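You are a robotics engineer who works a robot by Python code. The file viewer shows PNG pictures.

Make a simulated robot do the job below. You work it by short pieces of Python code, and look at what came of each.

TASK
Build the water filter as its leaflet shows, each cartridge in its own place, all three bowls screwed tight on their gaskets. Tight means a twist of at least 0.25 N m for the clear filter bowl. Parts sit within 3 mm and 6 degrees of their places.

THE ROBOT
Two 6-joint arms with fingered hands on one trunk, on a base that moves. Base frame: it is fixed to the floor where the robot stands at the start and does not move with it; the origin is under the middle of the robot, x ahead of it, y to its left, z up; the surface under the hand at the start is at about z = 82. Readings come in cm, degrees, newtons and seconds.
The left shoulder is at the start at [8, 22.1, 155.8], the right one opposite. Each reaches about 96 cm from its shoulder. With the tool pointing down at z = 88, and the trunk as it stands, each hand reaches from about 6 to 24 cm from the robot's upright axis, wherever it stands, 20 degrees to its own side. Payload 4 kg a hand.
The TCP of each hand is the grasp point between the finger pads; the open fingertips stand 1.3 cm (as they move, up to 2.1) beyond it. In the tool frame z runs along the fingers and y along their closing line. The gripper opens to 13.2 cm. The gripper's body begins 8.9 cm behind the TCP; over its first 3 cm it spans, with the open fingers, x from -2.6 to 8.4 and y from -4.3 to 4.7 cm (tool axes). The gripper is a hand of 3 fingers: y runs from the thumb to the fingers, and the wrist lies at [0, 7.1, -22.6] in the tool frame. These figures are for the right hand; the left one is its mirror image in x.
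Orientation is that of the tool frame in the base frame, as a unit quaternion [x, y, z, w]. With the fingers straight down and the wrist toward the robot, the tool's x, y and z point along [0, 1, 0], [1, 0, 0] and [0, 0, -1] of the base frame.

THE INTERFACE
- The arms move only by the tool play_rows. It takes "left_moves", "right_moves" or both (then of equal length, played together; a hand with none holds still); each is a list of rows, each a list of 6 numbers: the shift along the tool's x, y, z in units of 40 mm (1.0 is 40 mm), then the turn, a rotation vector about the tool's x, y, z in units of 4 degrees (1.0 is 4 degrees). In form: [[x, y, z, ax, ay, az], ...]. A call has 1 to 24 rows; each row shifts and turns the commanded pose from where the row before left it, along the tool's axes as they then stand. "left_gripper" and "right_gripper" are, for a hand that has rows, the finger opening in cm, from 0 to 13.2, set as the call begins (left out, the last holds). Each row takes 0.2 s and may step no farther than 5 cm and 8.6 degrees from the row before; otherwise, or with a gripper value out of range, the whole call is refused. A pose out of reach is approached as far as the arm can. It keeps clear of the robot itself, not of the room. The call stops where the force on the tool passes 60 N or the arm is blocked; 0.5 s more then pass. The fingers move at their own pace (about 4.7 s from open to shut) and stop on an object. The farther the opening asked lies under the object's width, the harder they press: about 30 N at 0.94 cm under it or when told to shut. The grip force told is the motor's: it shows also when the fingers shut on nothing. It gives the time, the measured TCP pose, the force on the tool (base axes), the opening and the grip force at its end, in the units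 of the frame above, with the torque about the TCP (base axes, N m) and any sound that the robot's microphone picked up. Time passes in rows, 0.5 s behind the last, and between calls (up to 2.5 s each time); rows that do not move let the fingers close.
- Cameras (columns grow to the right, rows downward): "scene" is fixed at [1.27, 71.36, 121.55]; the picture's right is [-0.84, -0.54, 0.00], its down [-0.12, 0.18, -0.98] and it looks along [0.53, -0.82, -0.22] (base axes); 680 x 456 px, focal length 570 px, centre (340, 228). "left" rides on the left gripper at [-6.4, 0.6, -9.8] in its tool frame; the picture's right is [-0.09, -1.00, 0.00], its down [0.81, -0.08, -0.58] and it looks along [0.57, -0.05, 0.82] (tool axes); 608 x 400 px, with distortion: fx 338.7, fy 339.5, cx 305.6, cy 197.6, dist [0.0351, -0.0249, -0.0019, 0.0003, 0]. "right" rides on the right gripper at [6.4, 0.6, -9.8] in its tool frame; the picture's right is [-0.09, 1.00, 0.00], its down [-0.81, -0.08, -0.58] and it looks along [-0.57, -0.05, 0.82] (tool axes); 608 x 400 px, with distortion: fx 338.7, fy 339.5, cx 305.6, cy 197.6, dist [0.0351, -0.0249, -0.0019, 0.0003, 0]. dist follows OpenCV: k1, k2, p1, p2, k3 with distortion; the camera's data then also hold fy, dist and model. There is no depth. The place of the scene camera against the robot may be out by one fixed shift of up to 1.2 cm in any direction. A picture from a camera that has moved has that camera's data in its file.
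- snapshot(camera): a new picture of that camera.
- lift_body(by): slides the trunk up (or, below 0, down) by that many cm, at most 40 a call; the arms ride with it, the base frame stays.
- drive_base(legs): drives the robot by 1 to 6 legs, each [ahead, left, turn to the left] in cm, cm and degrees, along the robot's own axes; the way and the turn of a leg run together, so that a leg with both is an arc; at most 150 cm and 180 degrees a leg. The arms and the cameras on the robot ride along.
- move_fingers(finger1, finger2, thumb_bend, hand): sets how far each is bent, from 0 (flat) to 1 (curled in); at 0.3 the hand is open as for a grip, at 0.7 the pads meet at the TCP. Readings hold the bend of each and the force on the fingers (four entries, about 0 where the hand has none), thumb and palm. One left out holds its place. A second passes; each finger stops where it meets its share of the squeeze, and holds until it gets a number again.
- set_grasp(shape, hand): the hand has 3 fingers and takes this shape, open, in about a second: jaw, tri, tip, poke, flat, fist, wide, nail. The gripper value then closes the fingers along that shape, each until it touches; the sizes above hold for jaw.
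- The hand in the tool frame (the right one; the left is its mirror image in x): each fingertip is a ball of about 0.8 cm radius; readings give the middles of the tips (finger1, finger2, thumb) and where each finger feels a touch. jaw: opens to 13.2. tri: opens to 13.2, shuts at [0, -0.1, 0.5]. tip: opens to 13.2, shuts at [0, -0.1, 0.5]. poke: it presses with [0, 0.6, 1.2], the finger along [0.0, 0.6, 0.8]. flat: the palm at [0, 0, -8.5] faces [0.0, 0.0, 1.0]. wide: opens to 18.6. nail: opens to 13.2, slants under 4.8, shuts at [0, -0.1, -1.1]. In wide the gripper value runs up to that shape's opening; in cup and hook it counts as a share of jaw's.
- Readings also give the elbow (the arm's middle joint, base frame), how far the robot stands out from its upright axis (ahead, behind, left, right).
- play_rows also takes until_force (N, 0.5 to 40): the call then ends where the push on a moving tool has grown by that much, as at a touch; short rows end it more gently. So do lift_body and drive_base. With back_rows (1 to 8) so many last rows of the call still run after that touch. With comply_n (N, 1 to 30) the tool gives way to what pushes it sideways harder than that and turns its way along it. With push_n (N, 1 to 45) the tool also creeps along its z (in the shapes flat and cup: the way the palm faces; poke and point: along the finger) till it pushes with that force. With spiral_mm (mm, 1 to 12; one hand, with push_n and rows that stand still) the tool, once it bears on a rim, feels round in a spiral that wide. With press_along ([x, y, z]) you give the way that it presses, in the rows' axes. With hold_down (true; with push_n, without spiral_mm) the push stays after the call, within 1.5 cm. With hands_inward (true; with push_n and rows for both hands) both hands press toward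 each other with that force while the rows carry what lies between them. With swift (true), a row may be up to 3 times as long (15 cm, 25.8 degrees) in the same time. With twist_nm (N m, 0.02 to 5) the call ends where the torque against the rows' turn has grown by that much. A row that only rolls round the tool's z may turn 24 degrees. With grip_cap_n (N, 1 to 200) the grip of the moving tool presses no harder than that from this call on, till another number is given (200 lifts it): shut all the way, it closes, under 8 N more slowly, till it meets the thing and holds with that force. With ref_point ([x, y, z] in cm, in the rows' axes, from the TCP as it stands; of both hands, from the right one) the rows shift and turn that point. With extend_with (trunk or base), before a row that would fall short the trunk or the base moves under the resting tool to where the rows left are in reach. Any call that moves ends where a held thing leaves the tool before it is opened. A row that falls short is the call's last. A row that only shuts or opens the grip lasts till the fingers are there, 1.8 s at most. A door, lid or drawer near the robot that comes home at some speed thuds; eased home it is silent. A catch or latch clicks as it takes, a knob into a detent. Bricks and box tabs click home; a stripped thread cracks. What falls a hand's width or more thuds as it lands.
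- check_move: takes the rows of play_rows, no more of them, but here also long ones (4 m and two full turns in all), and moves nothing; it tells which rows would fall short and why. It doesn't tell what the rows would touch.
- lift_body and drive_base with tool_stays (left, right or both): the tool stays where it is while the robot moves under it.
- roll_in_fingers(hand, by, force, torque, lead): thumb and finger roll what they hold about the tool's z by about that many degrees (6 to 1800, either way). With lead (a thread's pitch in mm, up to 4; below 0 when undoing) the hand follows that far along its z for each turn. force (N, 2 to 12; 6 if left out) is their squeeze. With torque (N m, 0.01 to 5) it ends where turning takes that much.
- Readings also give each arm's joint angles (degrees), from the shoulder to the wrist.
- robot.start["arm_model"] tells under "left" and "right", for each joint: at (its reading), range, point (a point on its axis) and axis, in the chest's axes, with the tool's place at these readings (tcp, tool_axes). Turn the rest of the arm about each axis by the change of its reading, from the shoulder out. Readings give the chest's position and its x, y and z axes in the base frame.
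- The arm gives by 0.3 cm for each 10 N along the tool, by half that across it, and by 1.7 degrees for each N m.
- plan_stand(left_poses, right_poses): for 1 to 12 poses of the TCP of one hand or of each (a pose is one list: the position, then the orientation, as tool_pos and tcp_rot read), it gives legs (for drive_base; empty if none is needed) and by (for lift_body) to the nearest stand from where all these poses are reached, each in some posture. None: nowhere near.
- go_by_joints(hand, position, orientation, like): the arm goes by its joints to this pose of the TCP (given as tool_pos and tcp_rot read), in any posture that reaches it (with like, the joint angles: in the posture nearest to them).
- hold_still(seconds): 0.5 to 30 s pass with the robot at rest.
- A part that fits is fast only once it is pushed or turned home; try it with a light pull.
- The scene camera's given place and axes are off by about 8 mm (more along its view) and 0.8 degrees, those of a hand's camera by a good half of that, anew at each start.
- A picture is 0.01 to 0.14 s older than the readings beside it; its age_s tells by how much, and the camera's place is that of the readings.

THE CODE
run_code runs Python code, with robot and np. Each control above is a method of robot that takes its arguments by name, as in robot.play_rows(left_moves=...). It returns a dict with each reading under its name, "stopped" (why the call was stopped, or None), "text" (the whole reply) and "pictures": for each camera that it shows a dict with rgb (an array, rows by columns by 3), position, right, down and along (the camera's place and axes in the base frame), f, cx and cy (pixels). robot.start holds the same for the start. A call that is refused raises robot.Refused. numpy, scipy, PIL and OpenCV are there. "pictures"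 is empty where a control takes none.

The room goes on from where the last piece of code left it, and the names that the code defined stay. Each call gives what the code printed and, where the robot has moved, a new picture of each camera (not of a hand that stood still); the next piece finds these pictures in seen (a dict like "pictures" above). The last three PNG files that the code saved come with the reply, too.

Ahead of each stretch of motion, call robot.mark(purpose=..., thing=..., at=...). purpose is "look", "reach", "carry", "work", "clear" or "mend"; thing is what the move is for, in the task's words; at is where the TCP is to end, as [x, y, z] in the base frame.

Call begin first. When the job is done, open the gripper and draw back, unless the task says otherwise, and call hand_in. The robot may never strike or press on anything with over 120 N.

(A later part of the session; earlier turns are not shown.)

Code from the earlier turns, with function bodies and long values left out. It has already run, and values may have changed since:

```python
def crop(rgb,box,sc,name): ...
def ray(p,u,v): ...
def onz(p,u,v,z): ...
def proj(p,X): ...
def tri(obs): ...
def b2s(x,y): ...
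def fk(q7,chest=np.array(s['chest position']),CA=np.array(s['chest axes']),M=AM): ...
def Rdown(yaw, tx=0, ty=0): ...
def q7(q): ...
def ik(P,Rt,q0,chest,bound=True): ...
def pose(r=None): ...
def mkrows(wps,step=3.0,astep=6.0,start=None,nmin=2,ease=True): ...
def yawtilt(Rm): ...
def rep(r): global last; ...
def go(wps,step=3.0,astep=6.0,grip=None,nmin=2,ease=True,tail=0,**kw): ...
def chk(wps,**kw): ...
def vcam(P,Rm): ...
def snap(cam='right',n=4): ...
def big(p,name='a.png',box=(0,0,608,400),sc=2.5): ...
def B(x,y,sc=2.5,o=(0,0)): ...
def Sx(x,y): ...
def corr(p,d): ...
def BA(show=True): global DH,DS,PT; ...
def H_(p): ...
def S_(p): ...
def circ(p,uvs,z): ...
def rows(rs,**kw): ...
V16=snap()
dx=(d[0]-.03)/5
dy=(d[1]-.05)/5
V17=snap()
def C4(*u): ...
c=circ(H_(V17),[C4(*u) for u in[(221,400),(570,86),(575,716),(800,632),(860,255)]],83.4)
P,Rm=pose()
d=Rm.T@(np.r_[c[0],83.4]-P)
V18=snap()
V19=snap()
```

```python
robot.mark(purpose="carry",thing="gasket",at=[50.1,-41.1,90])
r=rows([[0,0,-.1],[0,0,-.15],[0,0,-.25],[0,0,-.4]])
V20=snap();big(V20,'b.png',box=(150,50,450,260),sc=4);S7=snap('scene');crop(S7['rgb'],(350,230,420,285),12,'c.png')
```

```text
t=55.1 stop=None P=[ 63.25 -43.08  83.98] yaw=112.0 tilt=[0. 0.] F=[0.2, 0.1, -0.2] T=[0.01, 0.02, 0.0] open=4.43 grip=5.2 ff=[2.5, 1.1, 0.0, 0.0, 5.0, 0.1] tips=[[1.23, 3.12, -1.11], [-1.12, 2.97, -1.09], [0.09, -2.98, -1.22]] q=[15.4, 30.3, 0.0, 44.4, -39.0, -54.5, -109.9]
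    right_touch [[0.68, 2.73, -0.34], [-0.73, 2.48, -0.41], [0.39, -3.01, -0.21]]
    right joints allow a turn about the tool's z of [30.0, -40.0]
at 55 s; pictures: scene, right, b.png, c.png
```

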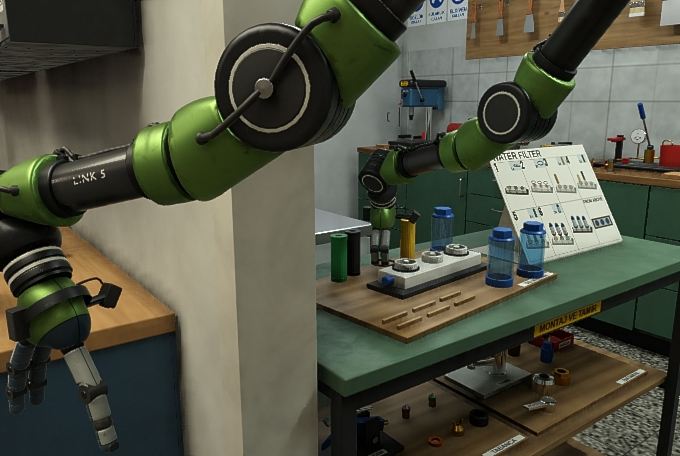

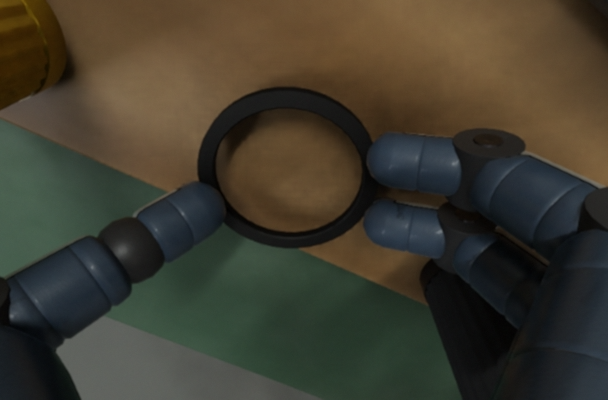

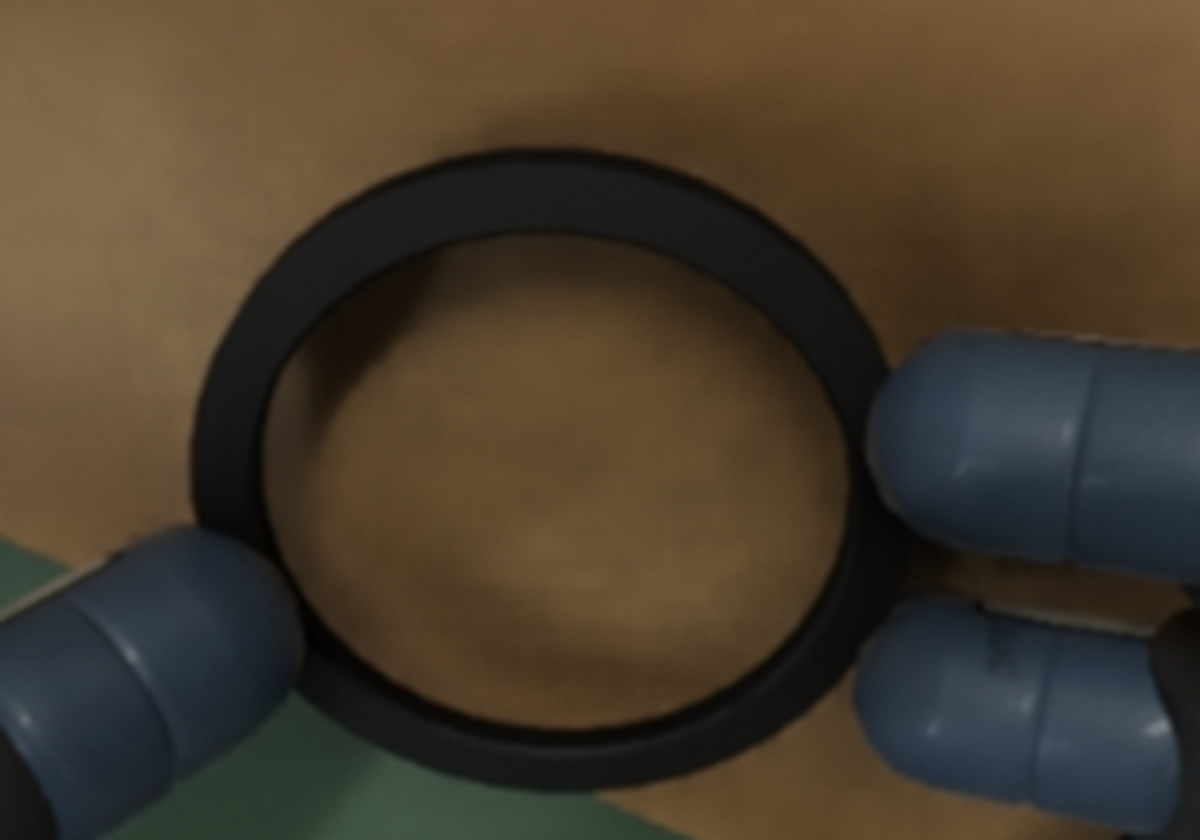

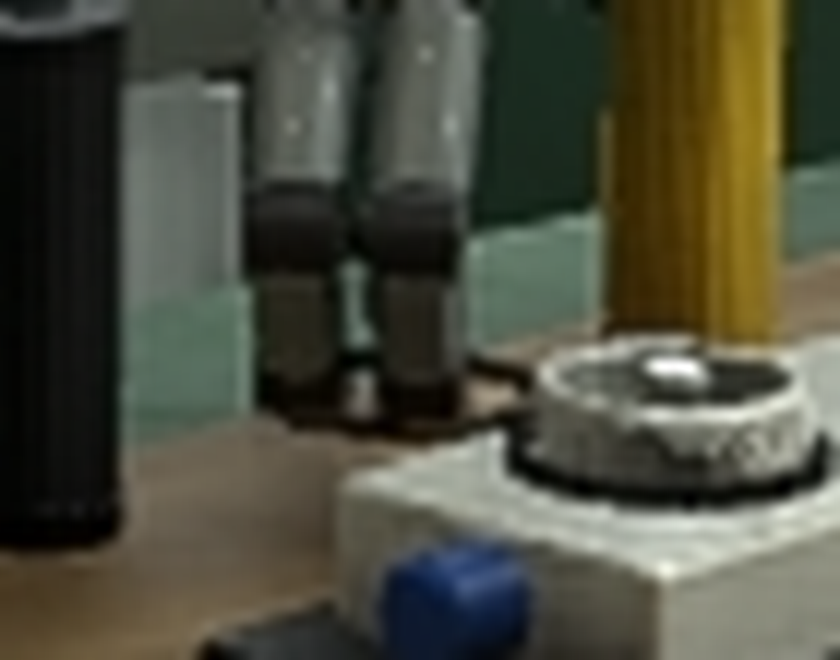

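```python
P,Rm=pose()
c=circ(H_(V20),[C4(*u) for u in[(190,475),(548,147),(555,792),(790,712),(830,290)]],P[2]+.25);off=Rm.T@(np.r_[c[0],P[2]+.25]-P);print(c,off)
Rg=Rdown(118);T=np.array([50.03,-41.15,89.3])-Rg@[off[0],off[1],0]
r=go([((63,-42.7,88.5),Rdown(112)),((60.5,-41,92),Rdown(114)),((54,-40.6,92),Rdown(117)),(T,Rg)],step=1.4)
V21=snap();big(V21,'b.png',box=(150,50,450,260),sc=4);S7=snap('scene');crop(S7['rgb'],(398,228,468,283),12,'c.png')
```

```text
(array([ 63.15, -43.21]), np.float64(2.929), np.float64(0.054)) [ 0.14 -0.08 -0.25]
t=59.2 stop=None P=[ 49.92 -41.08  89.28] yaw=118.0 tilt=[0.08 0.14] F=[0.3, -0.1, -0.7] T=[-0.01, 0.01, 0.0] open=4.47 grip=4.9 ff=[3.6, 1.3, 0.1, 0.0, 5.3, 0.1] tips=[[1.23, 3.12, -1.11], [-1.12, 2.97, -1.09], [-0.05, -2.99, -1.24]] q=[18.2, 3.4, 0.0, 91.7, -29.2, -66.8, -131.2]
    right_touch [[0.86, 2.69, -0.33], [-0.7, 2.58, -0.3], [0.46, -2.99, -0.27]]
    right joints allow a turn about the tool's z of [80.0, -30.0]
at 59 s; pictures: scene, right, b.png, c.png
```

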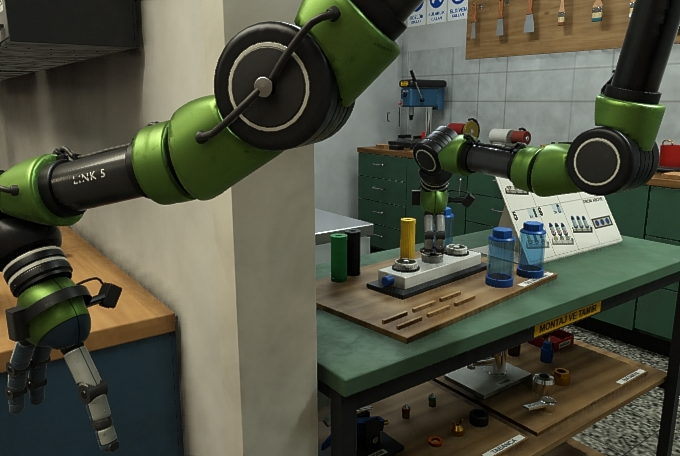

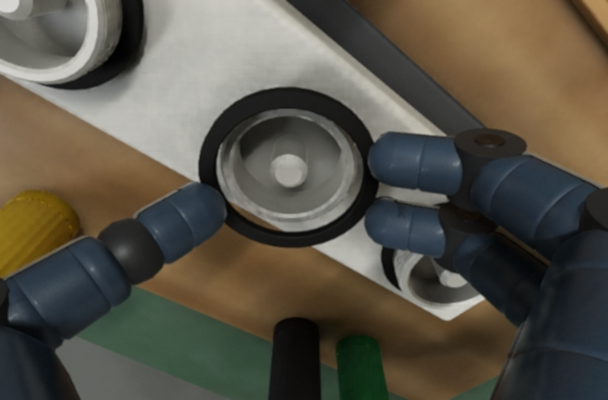

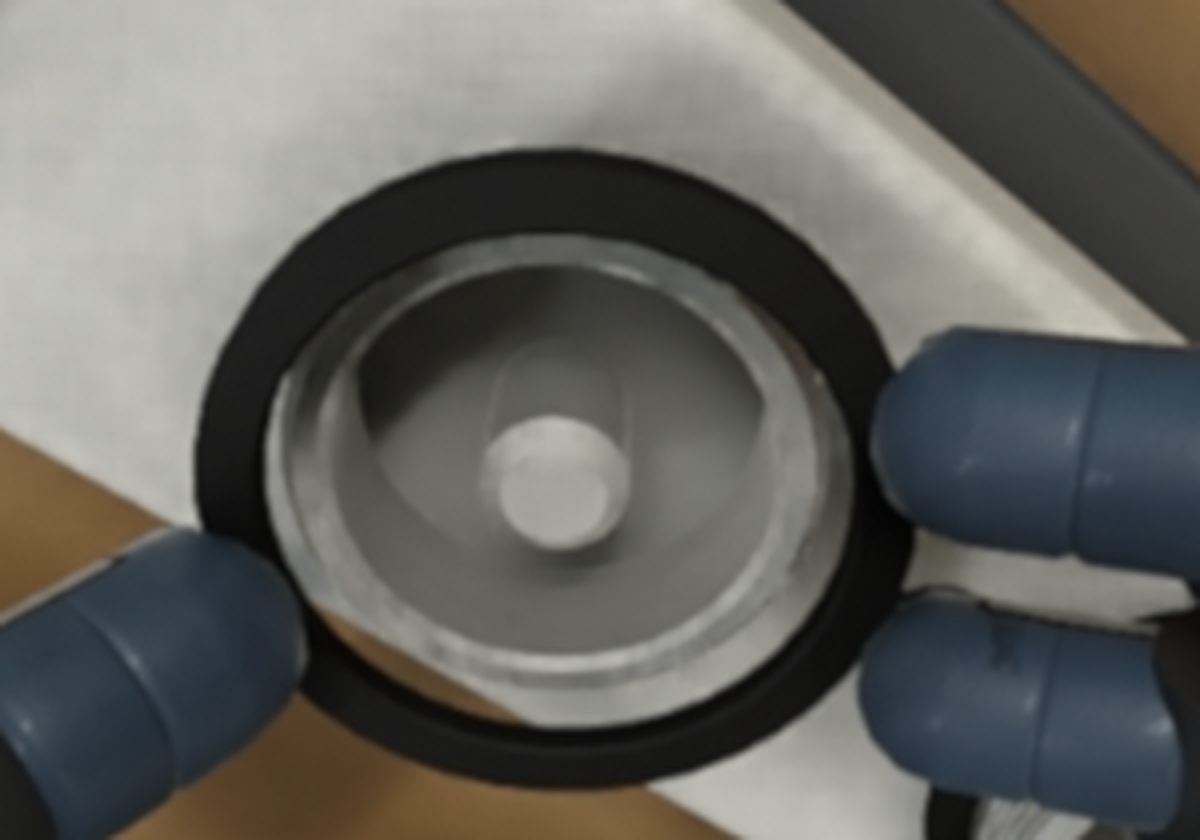

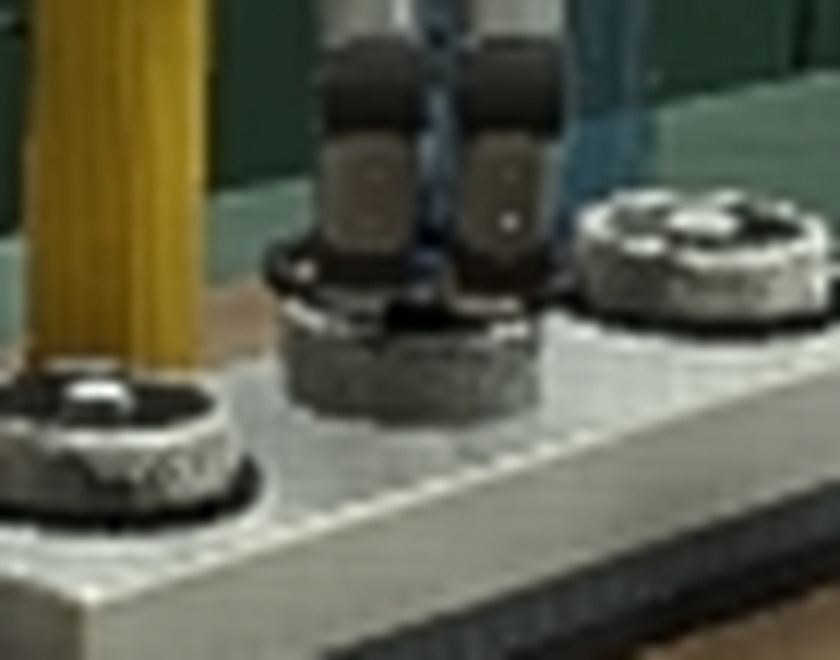

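```python
P,Rm=pose()
c=circ(H_(V21),[C4(*u) for u in[(194,475),(550,148),(560,791),(790,722),(913,545)]],P[2]+.22)
n=onz(H_(V21),*C4(554,497),88.72);d=Rm.T@(np.r_[n[:2]-c[0],0]);print(c,n,d)
dx=(np.clip(d[0],-.3,.05)-.22)/2
r=rows([[dx,np.clip(d[1],-.1,.1),.25],[0,0,.2]]+[[0,0,.17]]*5,until_force=1.5)
V22=snap();big(V22,'b.png',box=(150,50,450,260),sc=4);S7=snap('scene');crop(S7['rgb'],(398,228,468,283),12,'c.png')
```

```text
(array([ 49.91, -40.92]), np.float64(2.967), np.float64(0.032)) [ 50.17 -40.9   88.72] [-0.24 -0.1  -0.  ]
t=62.0 stop=stopped in row 7 (right hand): the force on the tool changed by as much as was asked; the commanded pose now lies on the row's line, as far along as the tool got P=[ 50.18 -41.08  88.04] yaw=118.0 tilt=[0.08 0.14] F=[-1.3, -1.5, 0.0] T=[0.03, 0.0, 0.03] open=4.47 grip=5.2 ff=[3.8, 1.2, 0.0, 0.1, 4.9, 0.0] tips=[[1.23, 3.12, -1.11], [-1.12, 2.97, -1.09], [-0.05, -2.99, -1.24]] q=[18.1, 3.8, 0.0, 89.2, -29.7, -65.0, -130.0]
    right_touch [[0.78, 2.69, -0.24], [-0.75, 2.61, -0.29], [0.52, -3.08, -0.3]]
    right joints allow a turn about the tool's z of [90.0, -30.0]
    stopped in row 7 (right hand) the force on the tool changed by as much as was asked; the commanded pose now lies on the row's line, as far along as the tool got
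at 62 s; pictures: scene, right, b.png, c.png
```

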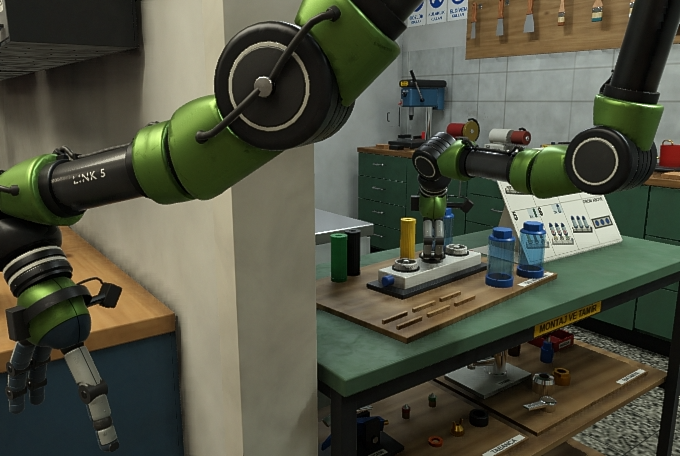

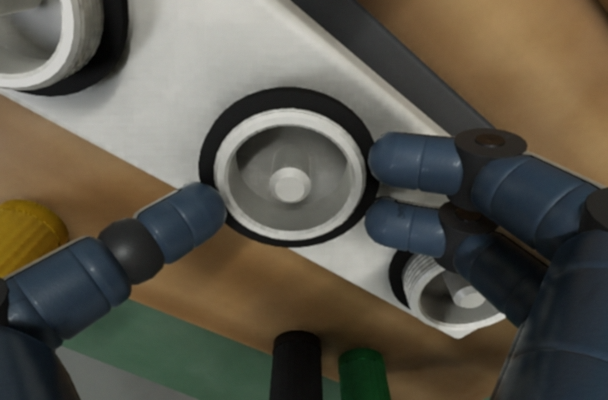

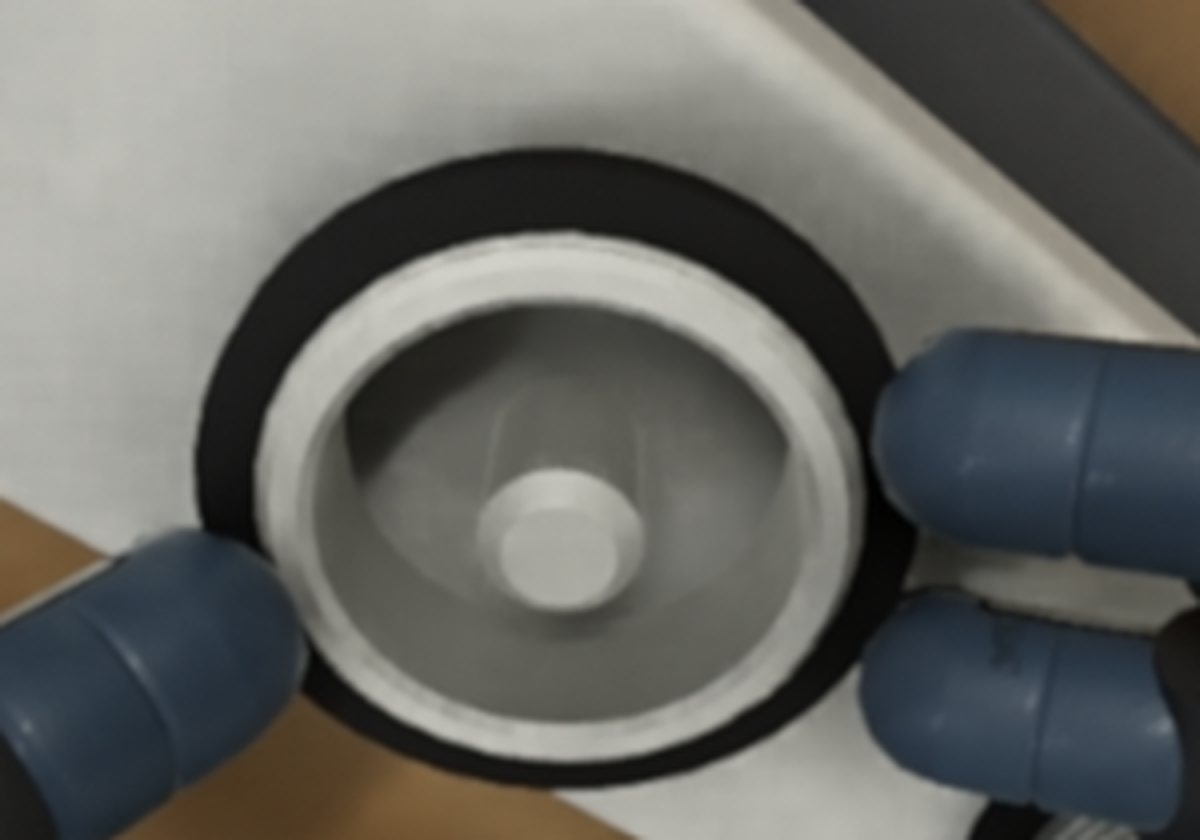

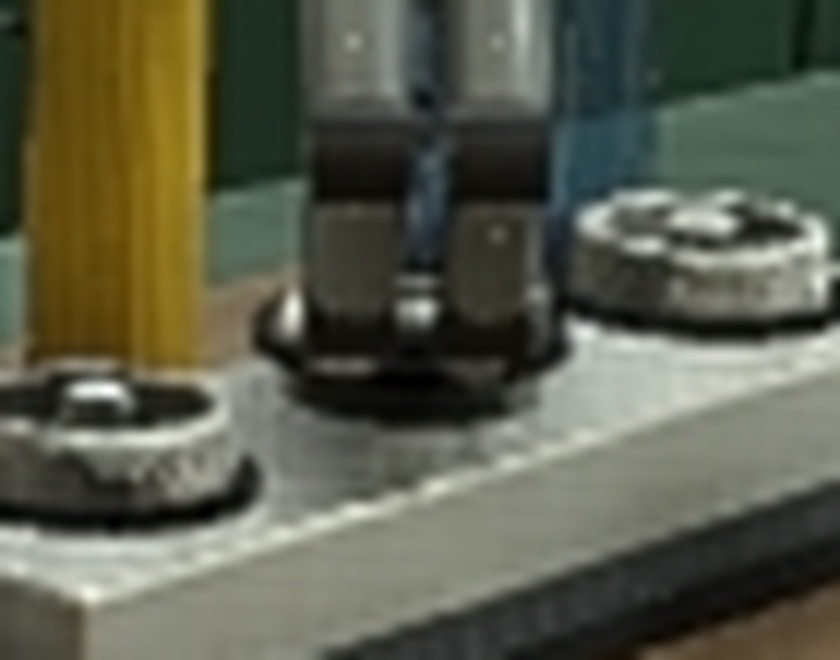

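```python
robot.mark(purpose="clear",thing="gasket",at=[53,-44,97])
r=rows([[0,0,-.1]]*3,grip=5.7)
V23=snap();big(V23,'a.png',box=(150,50,450,260),sc=3)
r=go([((50.3,-41.2,91.5),Rdown(118)),((53,-44,97),Rdown(118))],step=2.5)
robot.mark(purpose="reach",thing="yellow cartridge",at=[61.4,-52,96.5])
r=rep(robot.set_grasp(shape='jaw',hand='right'))
r=go([((58,-49,98),Rdown(118)),((61.4,-52.1,96.5),Rdown(118))],step=1.4,grip=5.5,grip_cap_n=10)
V24=snap();big(V24,'b.png');S7=snap('scene');crop(S7['rgb'],(360,190,490,290),8,'c.png')
```

```text
t=63.7 stop=None P=[ 50.28 -41.06  88.45] yaw=118.0 tilt=[0.08 0.14] F=[0.4, 0.1, 0.0] T=[0.04, -0.03, -0.01] open=5.7 grip=0.0 ff=[0.0, 0.0, 0.0, 0.0, 0.0, 0.1] tips=[[1.23, 3.74, -0.52], [-1.19, 3.67, -0.42], [-0.08, -3.85, -0.6]] q=[18.1, 3.8, 0.0, 89.8, -29.6, -65.5, -130.3]
    right joints allow a turn about the tool's z of [90.0, -30.0]
t=65.1 stop=None P=[ 52.83 -43.96  96.84] yaw=118.0 tilt=[-0.03  0.11] F=[0.5, 0.2, 0.2] T=[-0.02, -0.02, -0.01] open=5.7 grip=0.0 ff=[0.0, 0.0, 0.1, 0.0, 0.0, 0.0] tips=[[1.23, 3.74, -0.52], [-1.19, 3.67, -0.42], [-0.08, -3.85, -0.6]] q=[20.7, 10.1, 0.0, 96.2, -26.1, -75.6, -139.1]
    right joints allow a turn about the tool's z of [70.0, -30.0]
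t=66.0 stop=None P=[ 52.82 -43.96  96.86] yaw=118.0 tilt=[0.08 0.14] F=[0.5, 0.2, 0.5] T=[-0.01, -0.02, -0.02] open=13.02 grip=0.1 ff=[0.1, 0.0, 0.0, 0.0, 0.0, 0.0] tips=[[1.23, 7.18, 0.55], [-1.27, 7.15, 0.62], [-0.02, -7.48, 0.4]] q=[20.7, 10.1, 0.0, 96.2, -26.2, -75.6, -139.0]
t=68.8 stop=None P=[ 61.37 -52.18  96.47] yaw=117.9 tilt=[-0.08 -0.14] F=[-0.6, -0.4, 0.2] T=[0.0, -0.02, -0.02] open=5.47 grip=0.1 ff=[0.0, 0.0, 0.0, 0.1, 0.0, 0.0] tips=[[1.13, 3.51, 0.47], [-1.16, 3.51, 0.46], [0.01, -3.68, 0.44]] q=[25.7, 27.7, 0.0, 70.0, -24.5, -65.6, -139.7]
    right joints allow a turn about the tool's z of [80.0, -20.0]
at 69 s; pictures: scene, right, a.png, b.png, c.png
```

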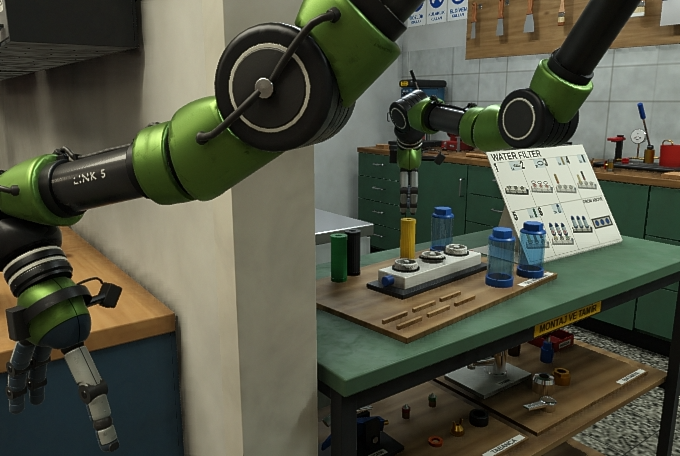

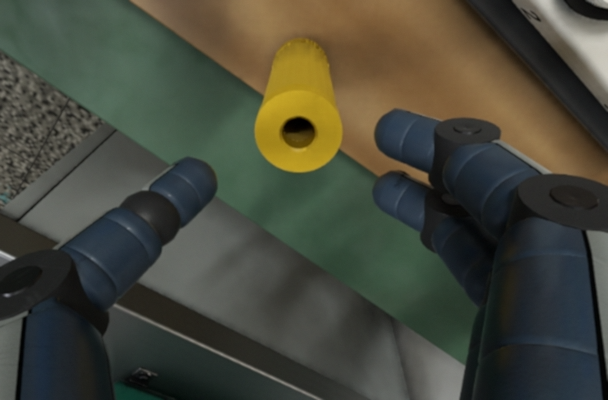

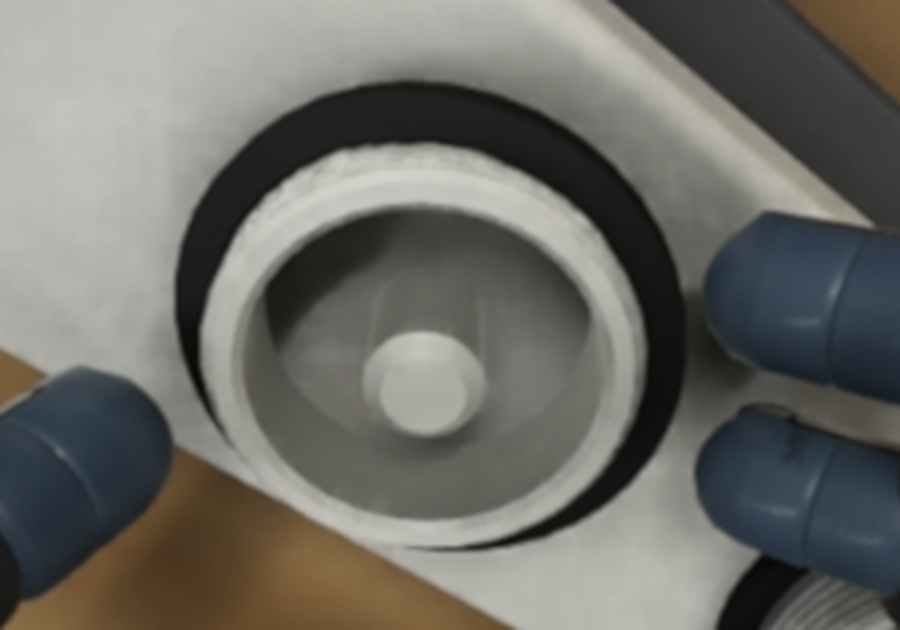

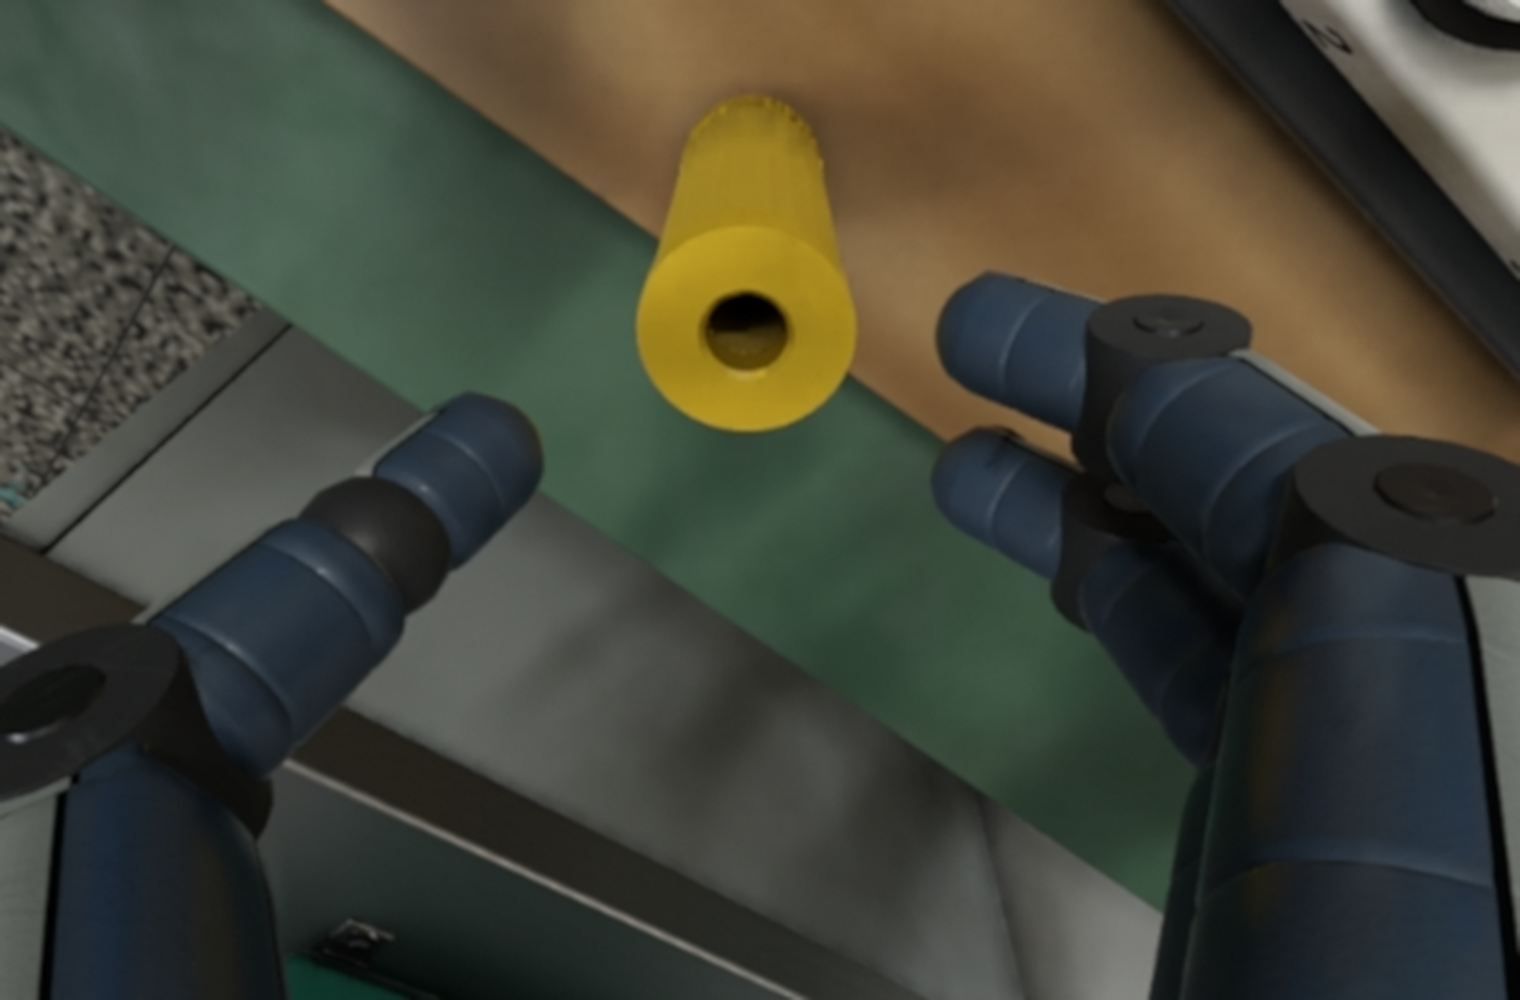

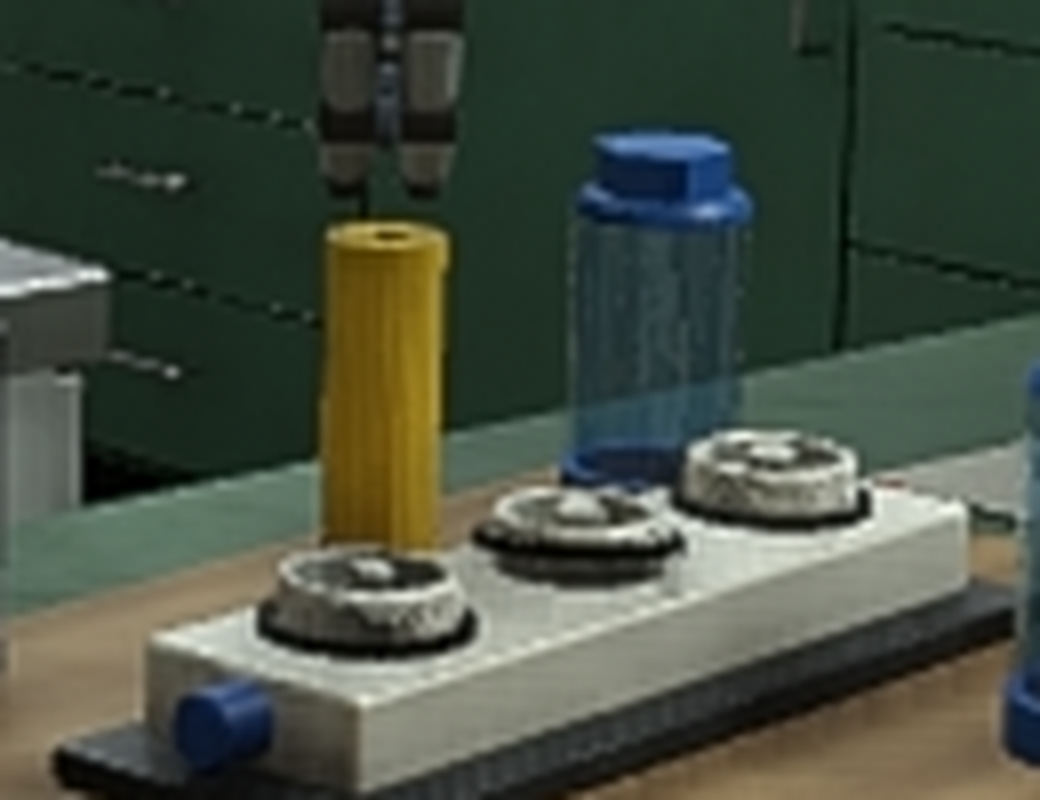

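```python
cy_=circ(H_(V24),[B(*u) for u in[(636,330),(858,330),(748,225),(747,433)]],93.2);print(cy_)
robot.mark(purpose="mend",thing="gasket",at=[50.15,-41.05,88.7])
r=go([((55,-45.5,96.3),Rdown(118)),((50.6,-41.4,93),Rdown(118)),((50.15,-41.05,90.3),Rdown(118))],step=2,grip=4.5)
V25=snap();big(V25,'b.png',box=(150,50,450,260),sc=4);S7=snap('scene');crop(S7['rgb'],(398,228,468,283),12,'c.png')
```

```text
(array([ 61.39, -51.94]), np.float64(1.83), np.float64(0.005))
t=71.7 stop=None P=[ 50.43 -40.94  90.39] yaw=117.9 tilt=[ 0.03 -0.11] F=[-0.1, 0.5, -0.1] T=[0.0, 0.03, -0.04] open=4.37 grip=0.1 ff=[0.0, 0.1, 0.1, 0.0, 0.1, 0.0] tips=[[1.14, 3.09, 0.58], [-1.24, 3.1, 0.59], [0.04, -3.25, 0.34]] q=[18.2, 3.8, 0.0, 93.2, -28.5, -68.3, -132.1]
    right joints allow a turn about the tool's z of [80.0, -30.0]
at 72 s; pictures: scene, right, b.png, c.png
```

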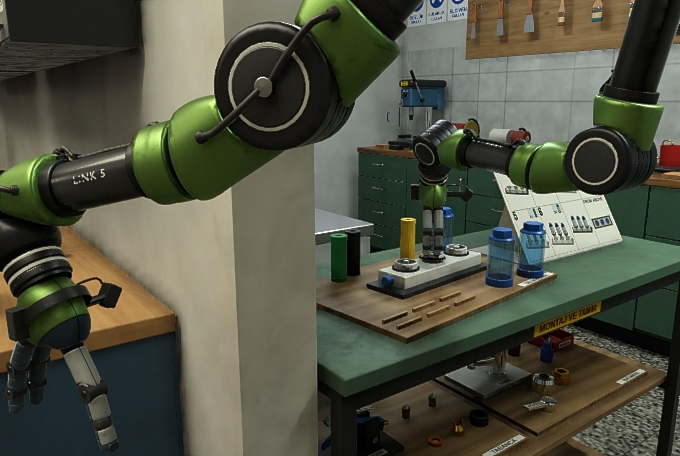

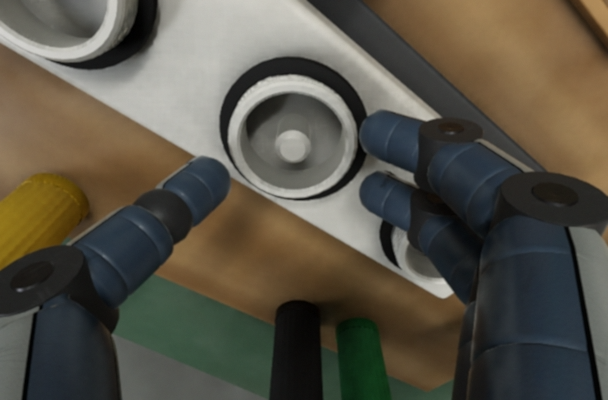

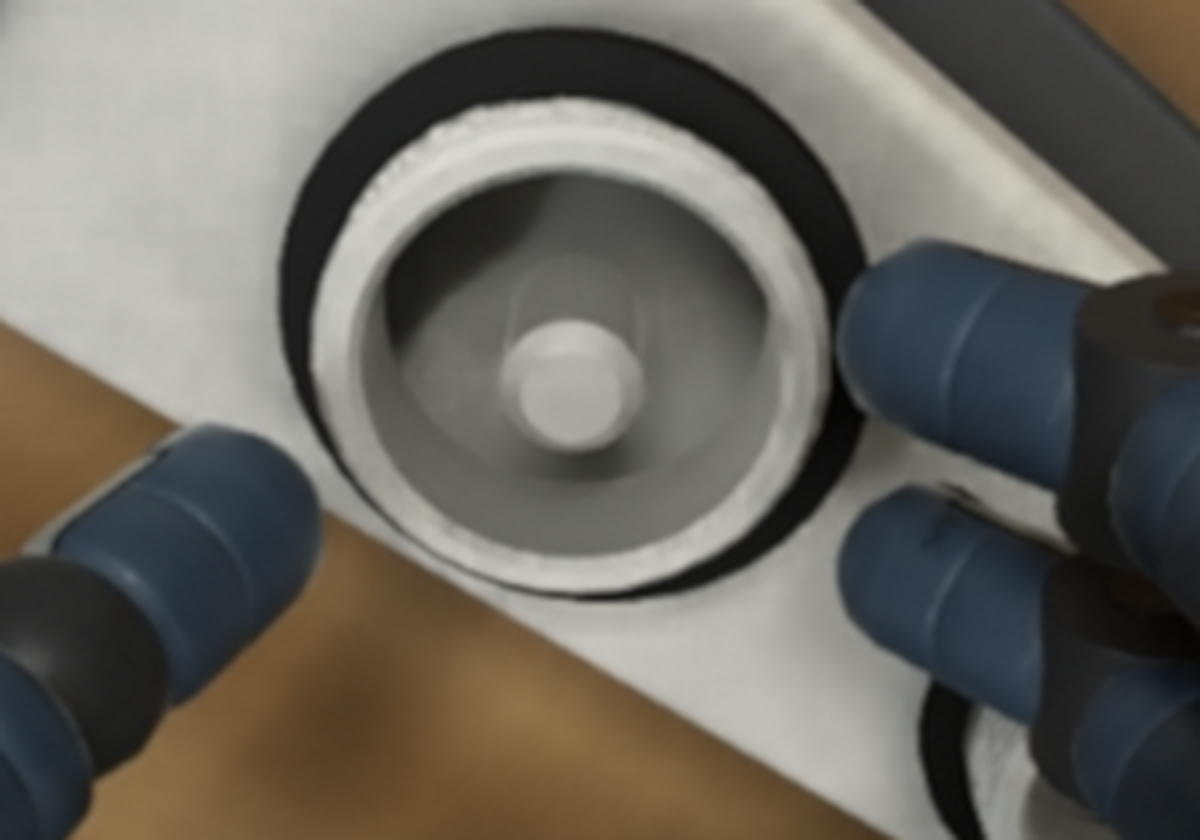

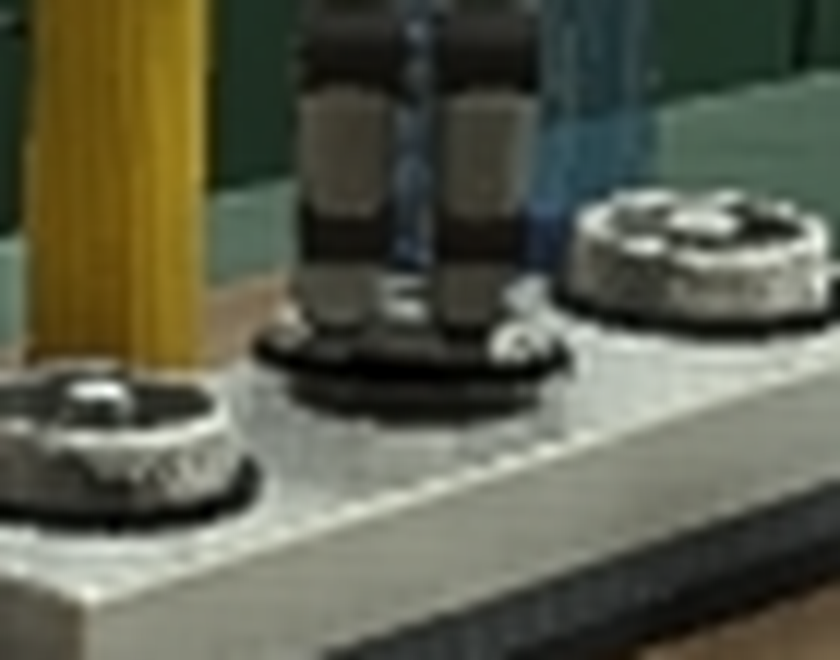

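```python
P,Rm=pose();n=onz(H_(V25),*C4(571,402),88.72);d=Rm.T@(n-P);print(n,d)
dx=np.clip(d[0]+.05,-.3,.3);dy=np.clip(d[1]-.2,-.45,.1)
r=rows([[dx/2,dy/2,.15]]*2+[[0,0,.2]]*8,until_force=5)
V26=snap();big(V26,'b.png',box=(150,50,450,260),sc=4);S7=snap('scene');crop(S7['rgb'],(398,228,468,283),12,'c.png')
```

```text
[ 50.16 -41.    88.72] [0.27 0.08 1.67]
t=74.5 stop=stopped in row 10 (right hand): the force on the tool changed by as much as was asked; the commanded pose now lies on the row's line, as far along as the tool got P=[ 50.08 -41.32  88.75] yaw=117.9 tilt=[-0.19 -0.17] F=[-0.5, 0.0, 1.2] T=[0.02, 0.05, 0.01] open=4.58 grip=0.1 ff=[0.9, 0.6, 0.0, 0.0, 0.3, 0.0] tips=[[1.24, 3.08, 0.4], [-1.26, 3.06, 0.46], [0.04, -3.25, 0.34]] q=[18.7, 3.7, 0.0, 90.6, -28.7, -65.8, -131.3]
    right_touch [[0.97, 2.93, 1.26], [-1.11, 2.72, 1.15], [0.0, -2.67, 1.25]]
    right joints allow a turn about the tool's z of [90.0, -30.0]
    stopped in row 10 (right hand) the force on the tool changed by as much as was asked; the commanded pose now lies on the row's line, as far along as the tool got
at 74 s; pictures: scene, right, b.png, c.png
```

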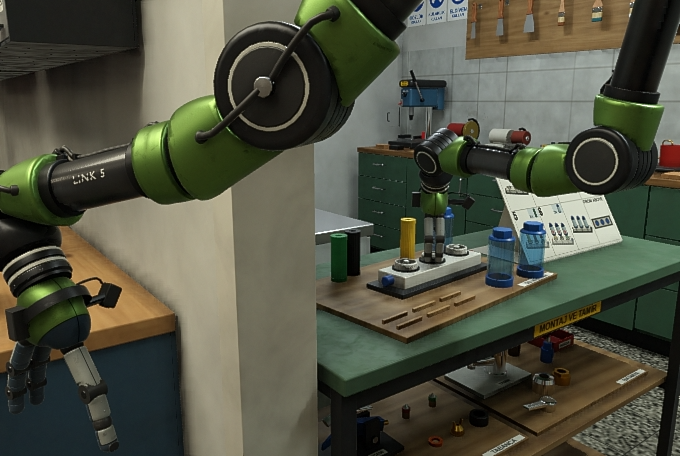

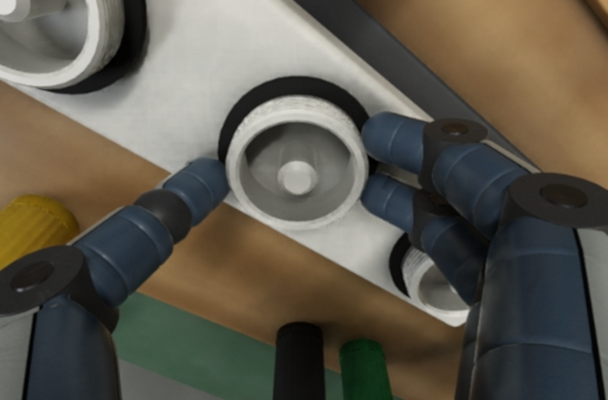

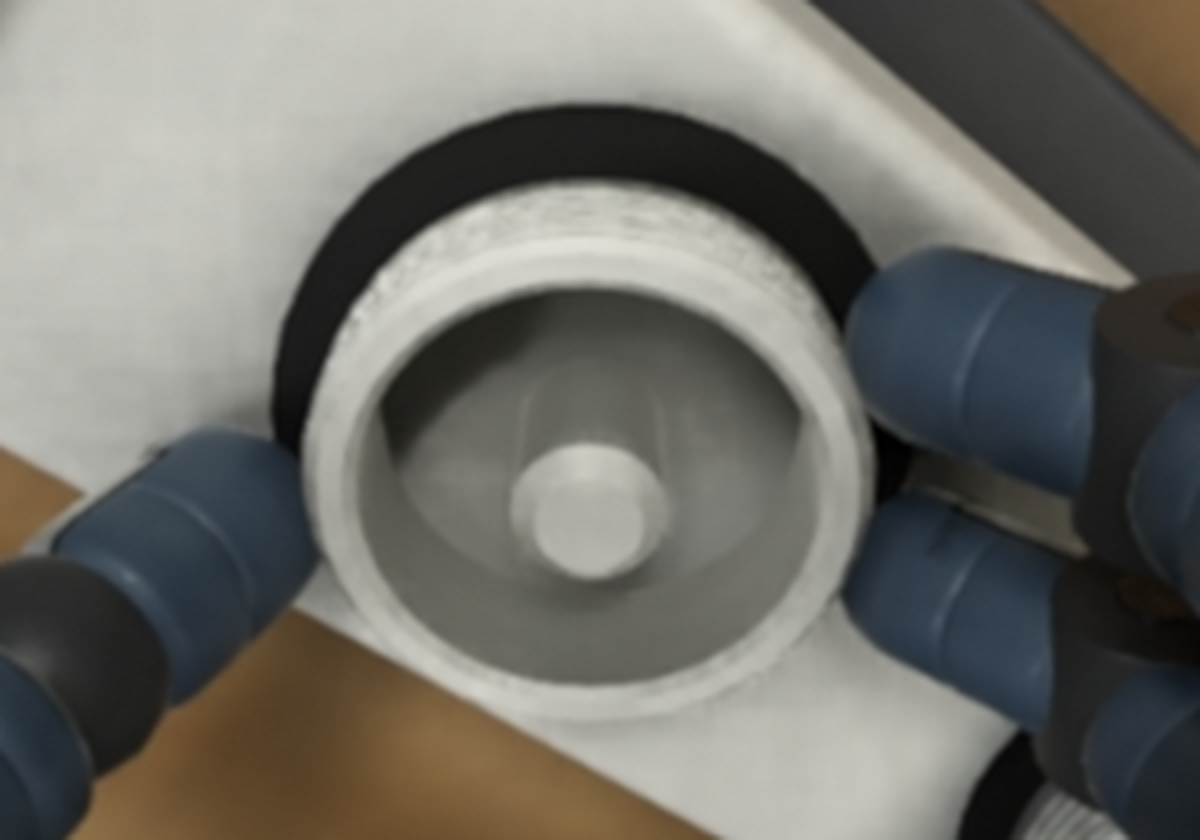

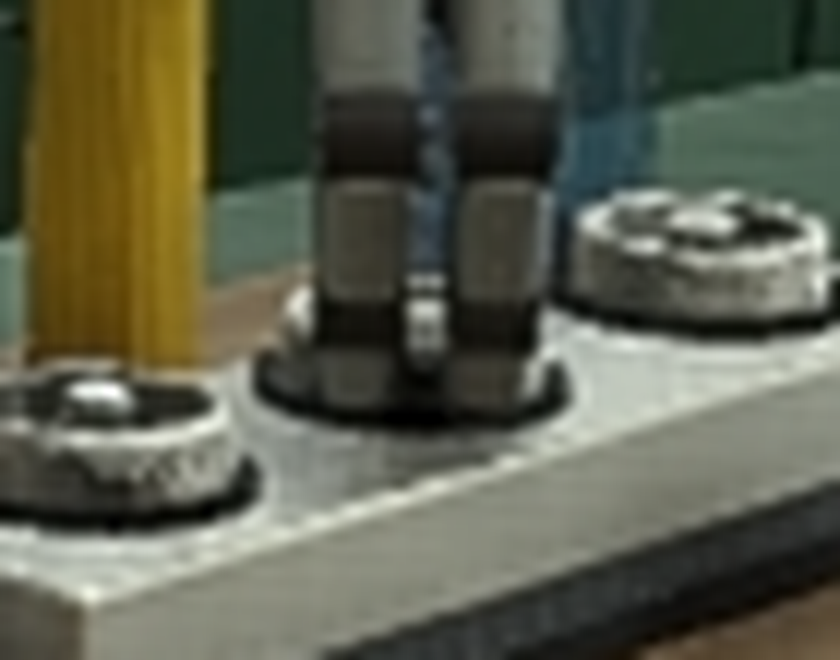

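```python
robot.mark(purpose="reach",thing="yellow cartridge",at=[61.4,-52,92])
r=go([((50.2,-41.4,92),Rdown(118)),((55.5,-46.5,97),Rdown(118)),((60.8,-51.5,96.5),Rdown(118)),((61.4,-52.05,94.8),Rdown(118))],step=2.2,grip=5.3)
V27=snap();big(V27,'b.png',box=(150,50,450,260),sc=4);S7=snap('scene');crop(S7['rgb'],(360,190,490,290),8,'c.png')
```

```text
t=78.0 stop=None P=[ 61.64 -51.97  94.91] yaw=117.9 tilt=[-0.11  0.44] F=[1.0, -0.4, 0.3] T=[0.03, -0.04, -0.02] open=5.31 grip=0.0 ff=[0.0, 0.0, 0.1, 0.0, 0.0, 0.0] tips=[[1.17, 3.6, 0.47], [-1.21, 3.53, 0.49], [0.03, -3.51, 0.38]] q=[25.3, 27.8, 0.0, 67.0, -25.7, -63.5, -138.1]
    right joints allow a turn about the tool's z of [80.0, -20.0]
at 78 s; pictures: scene, right, b.png, c.png
```

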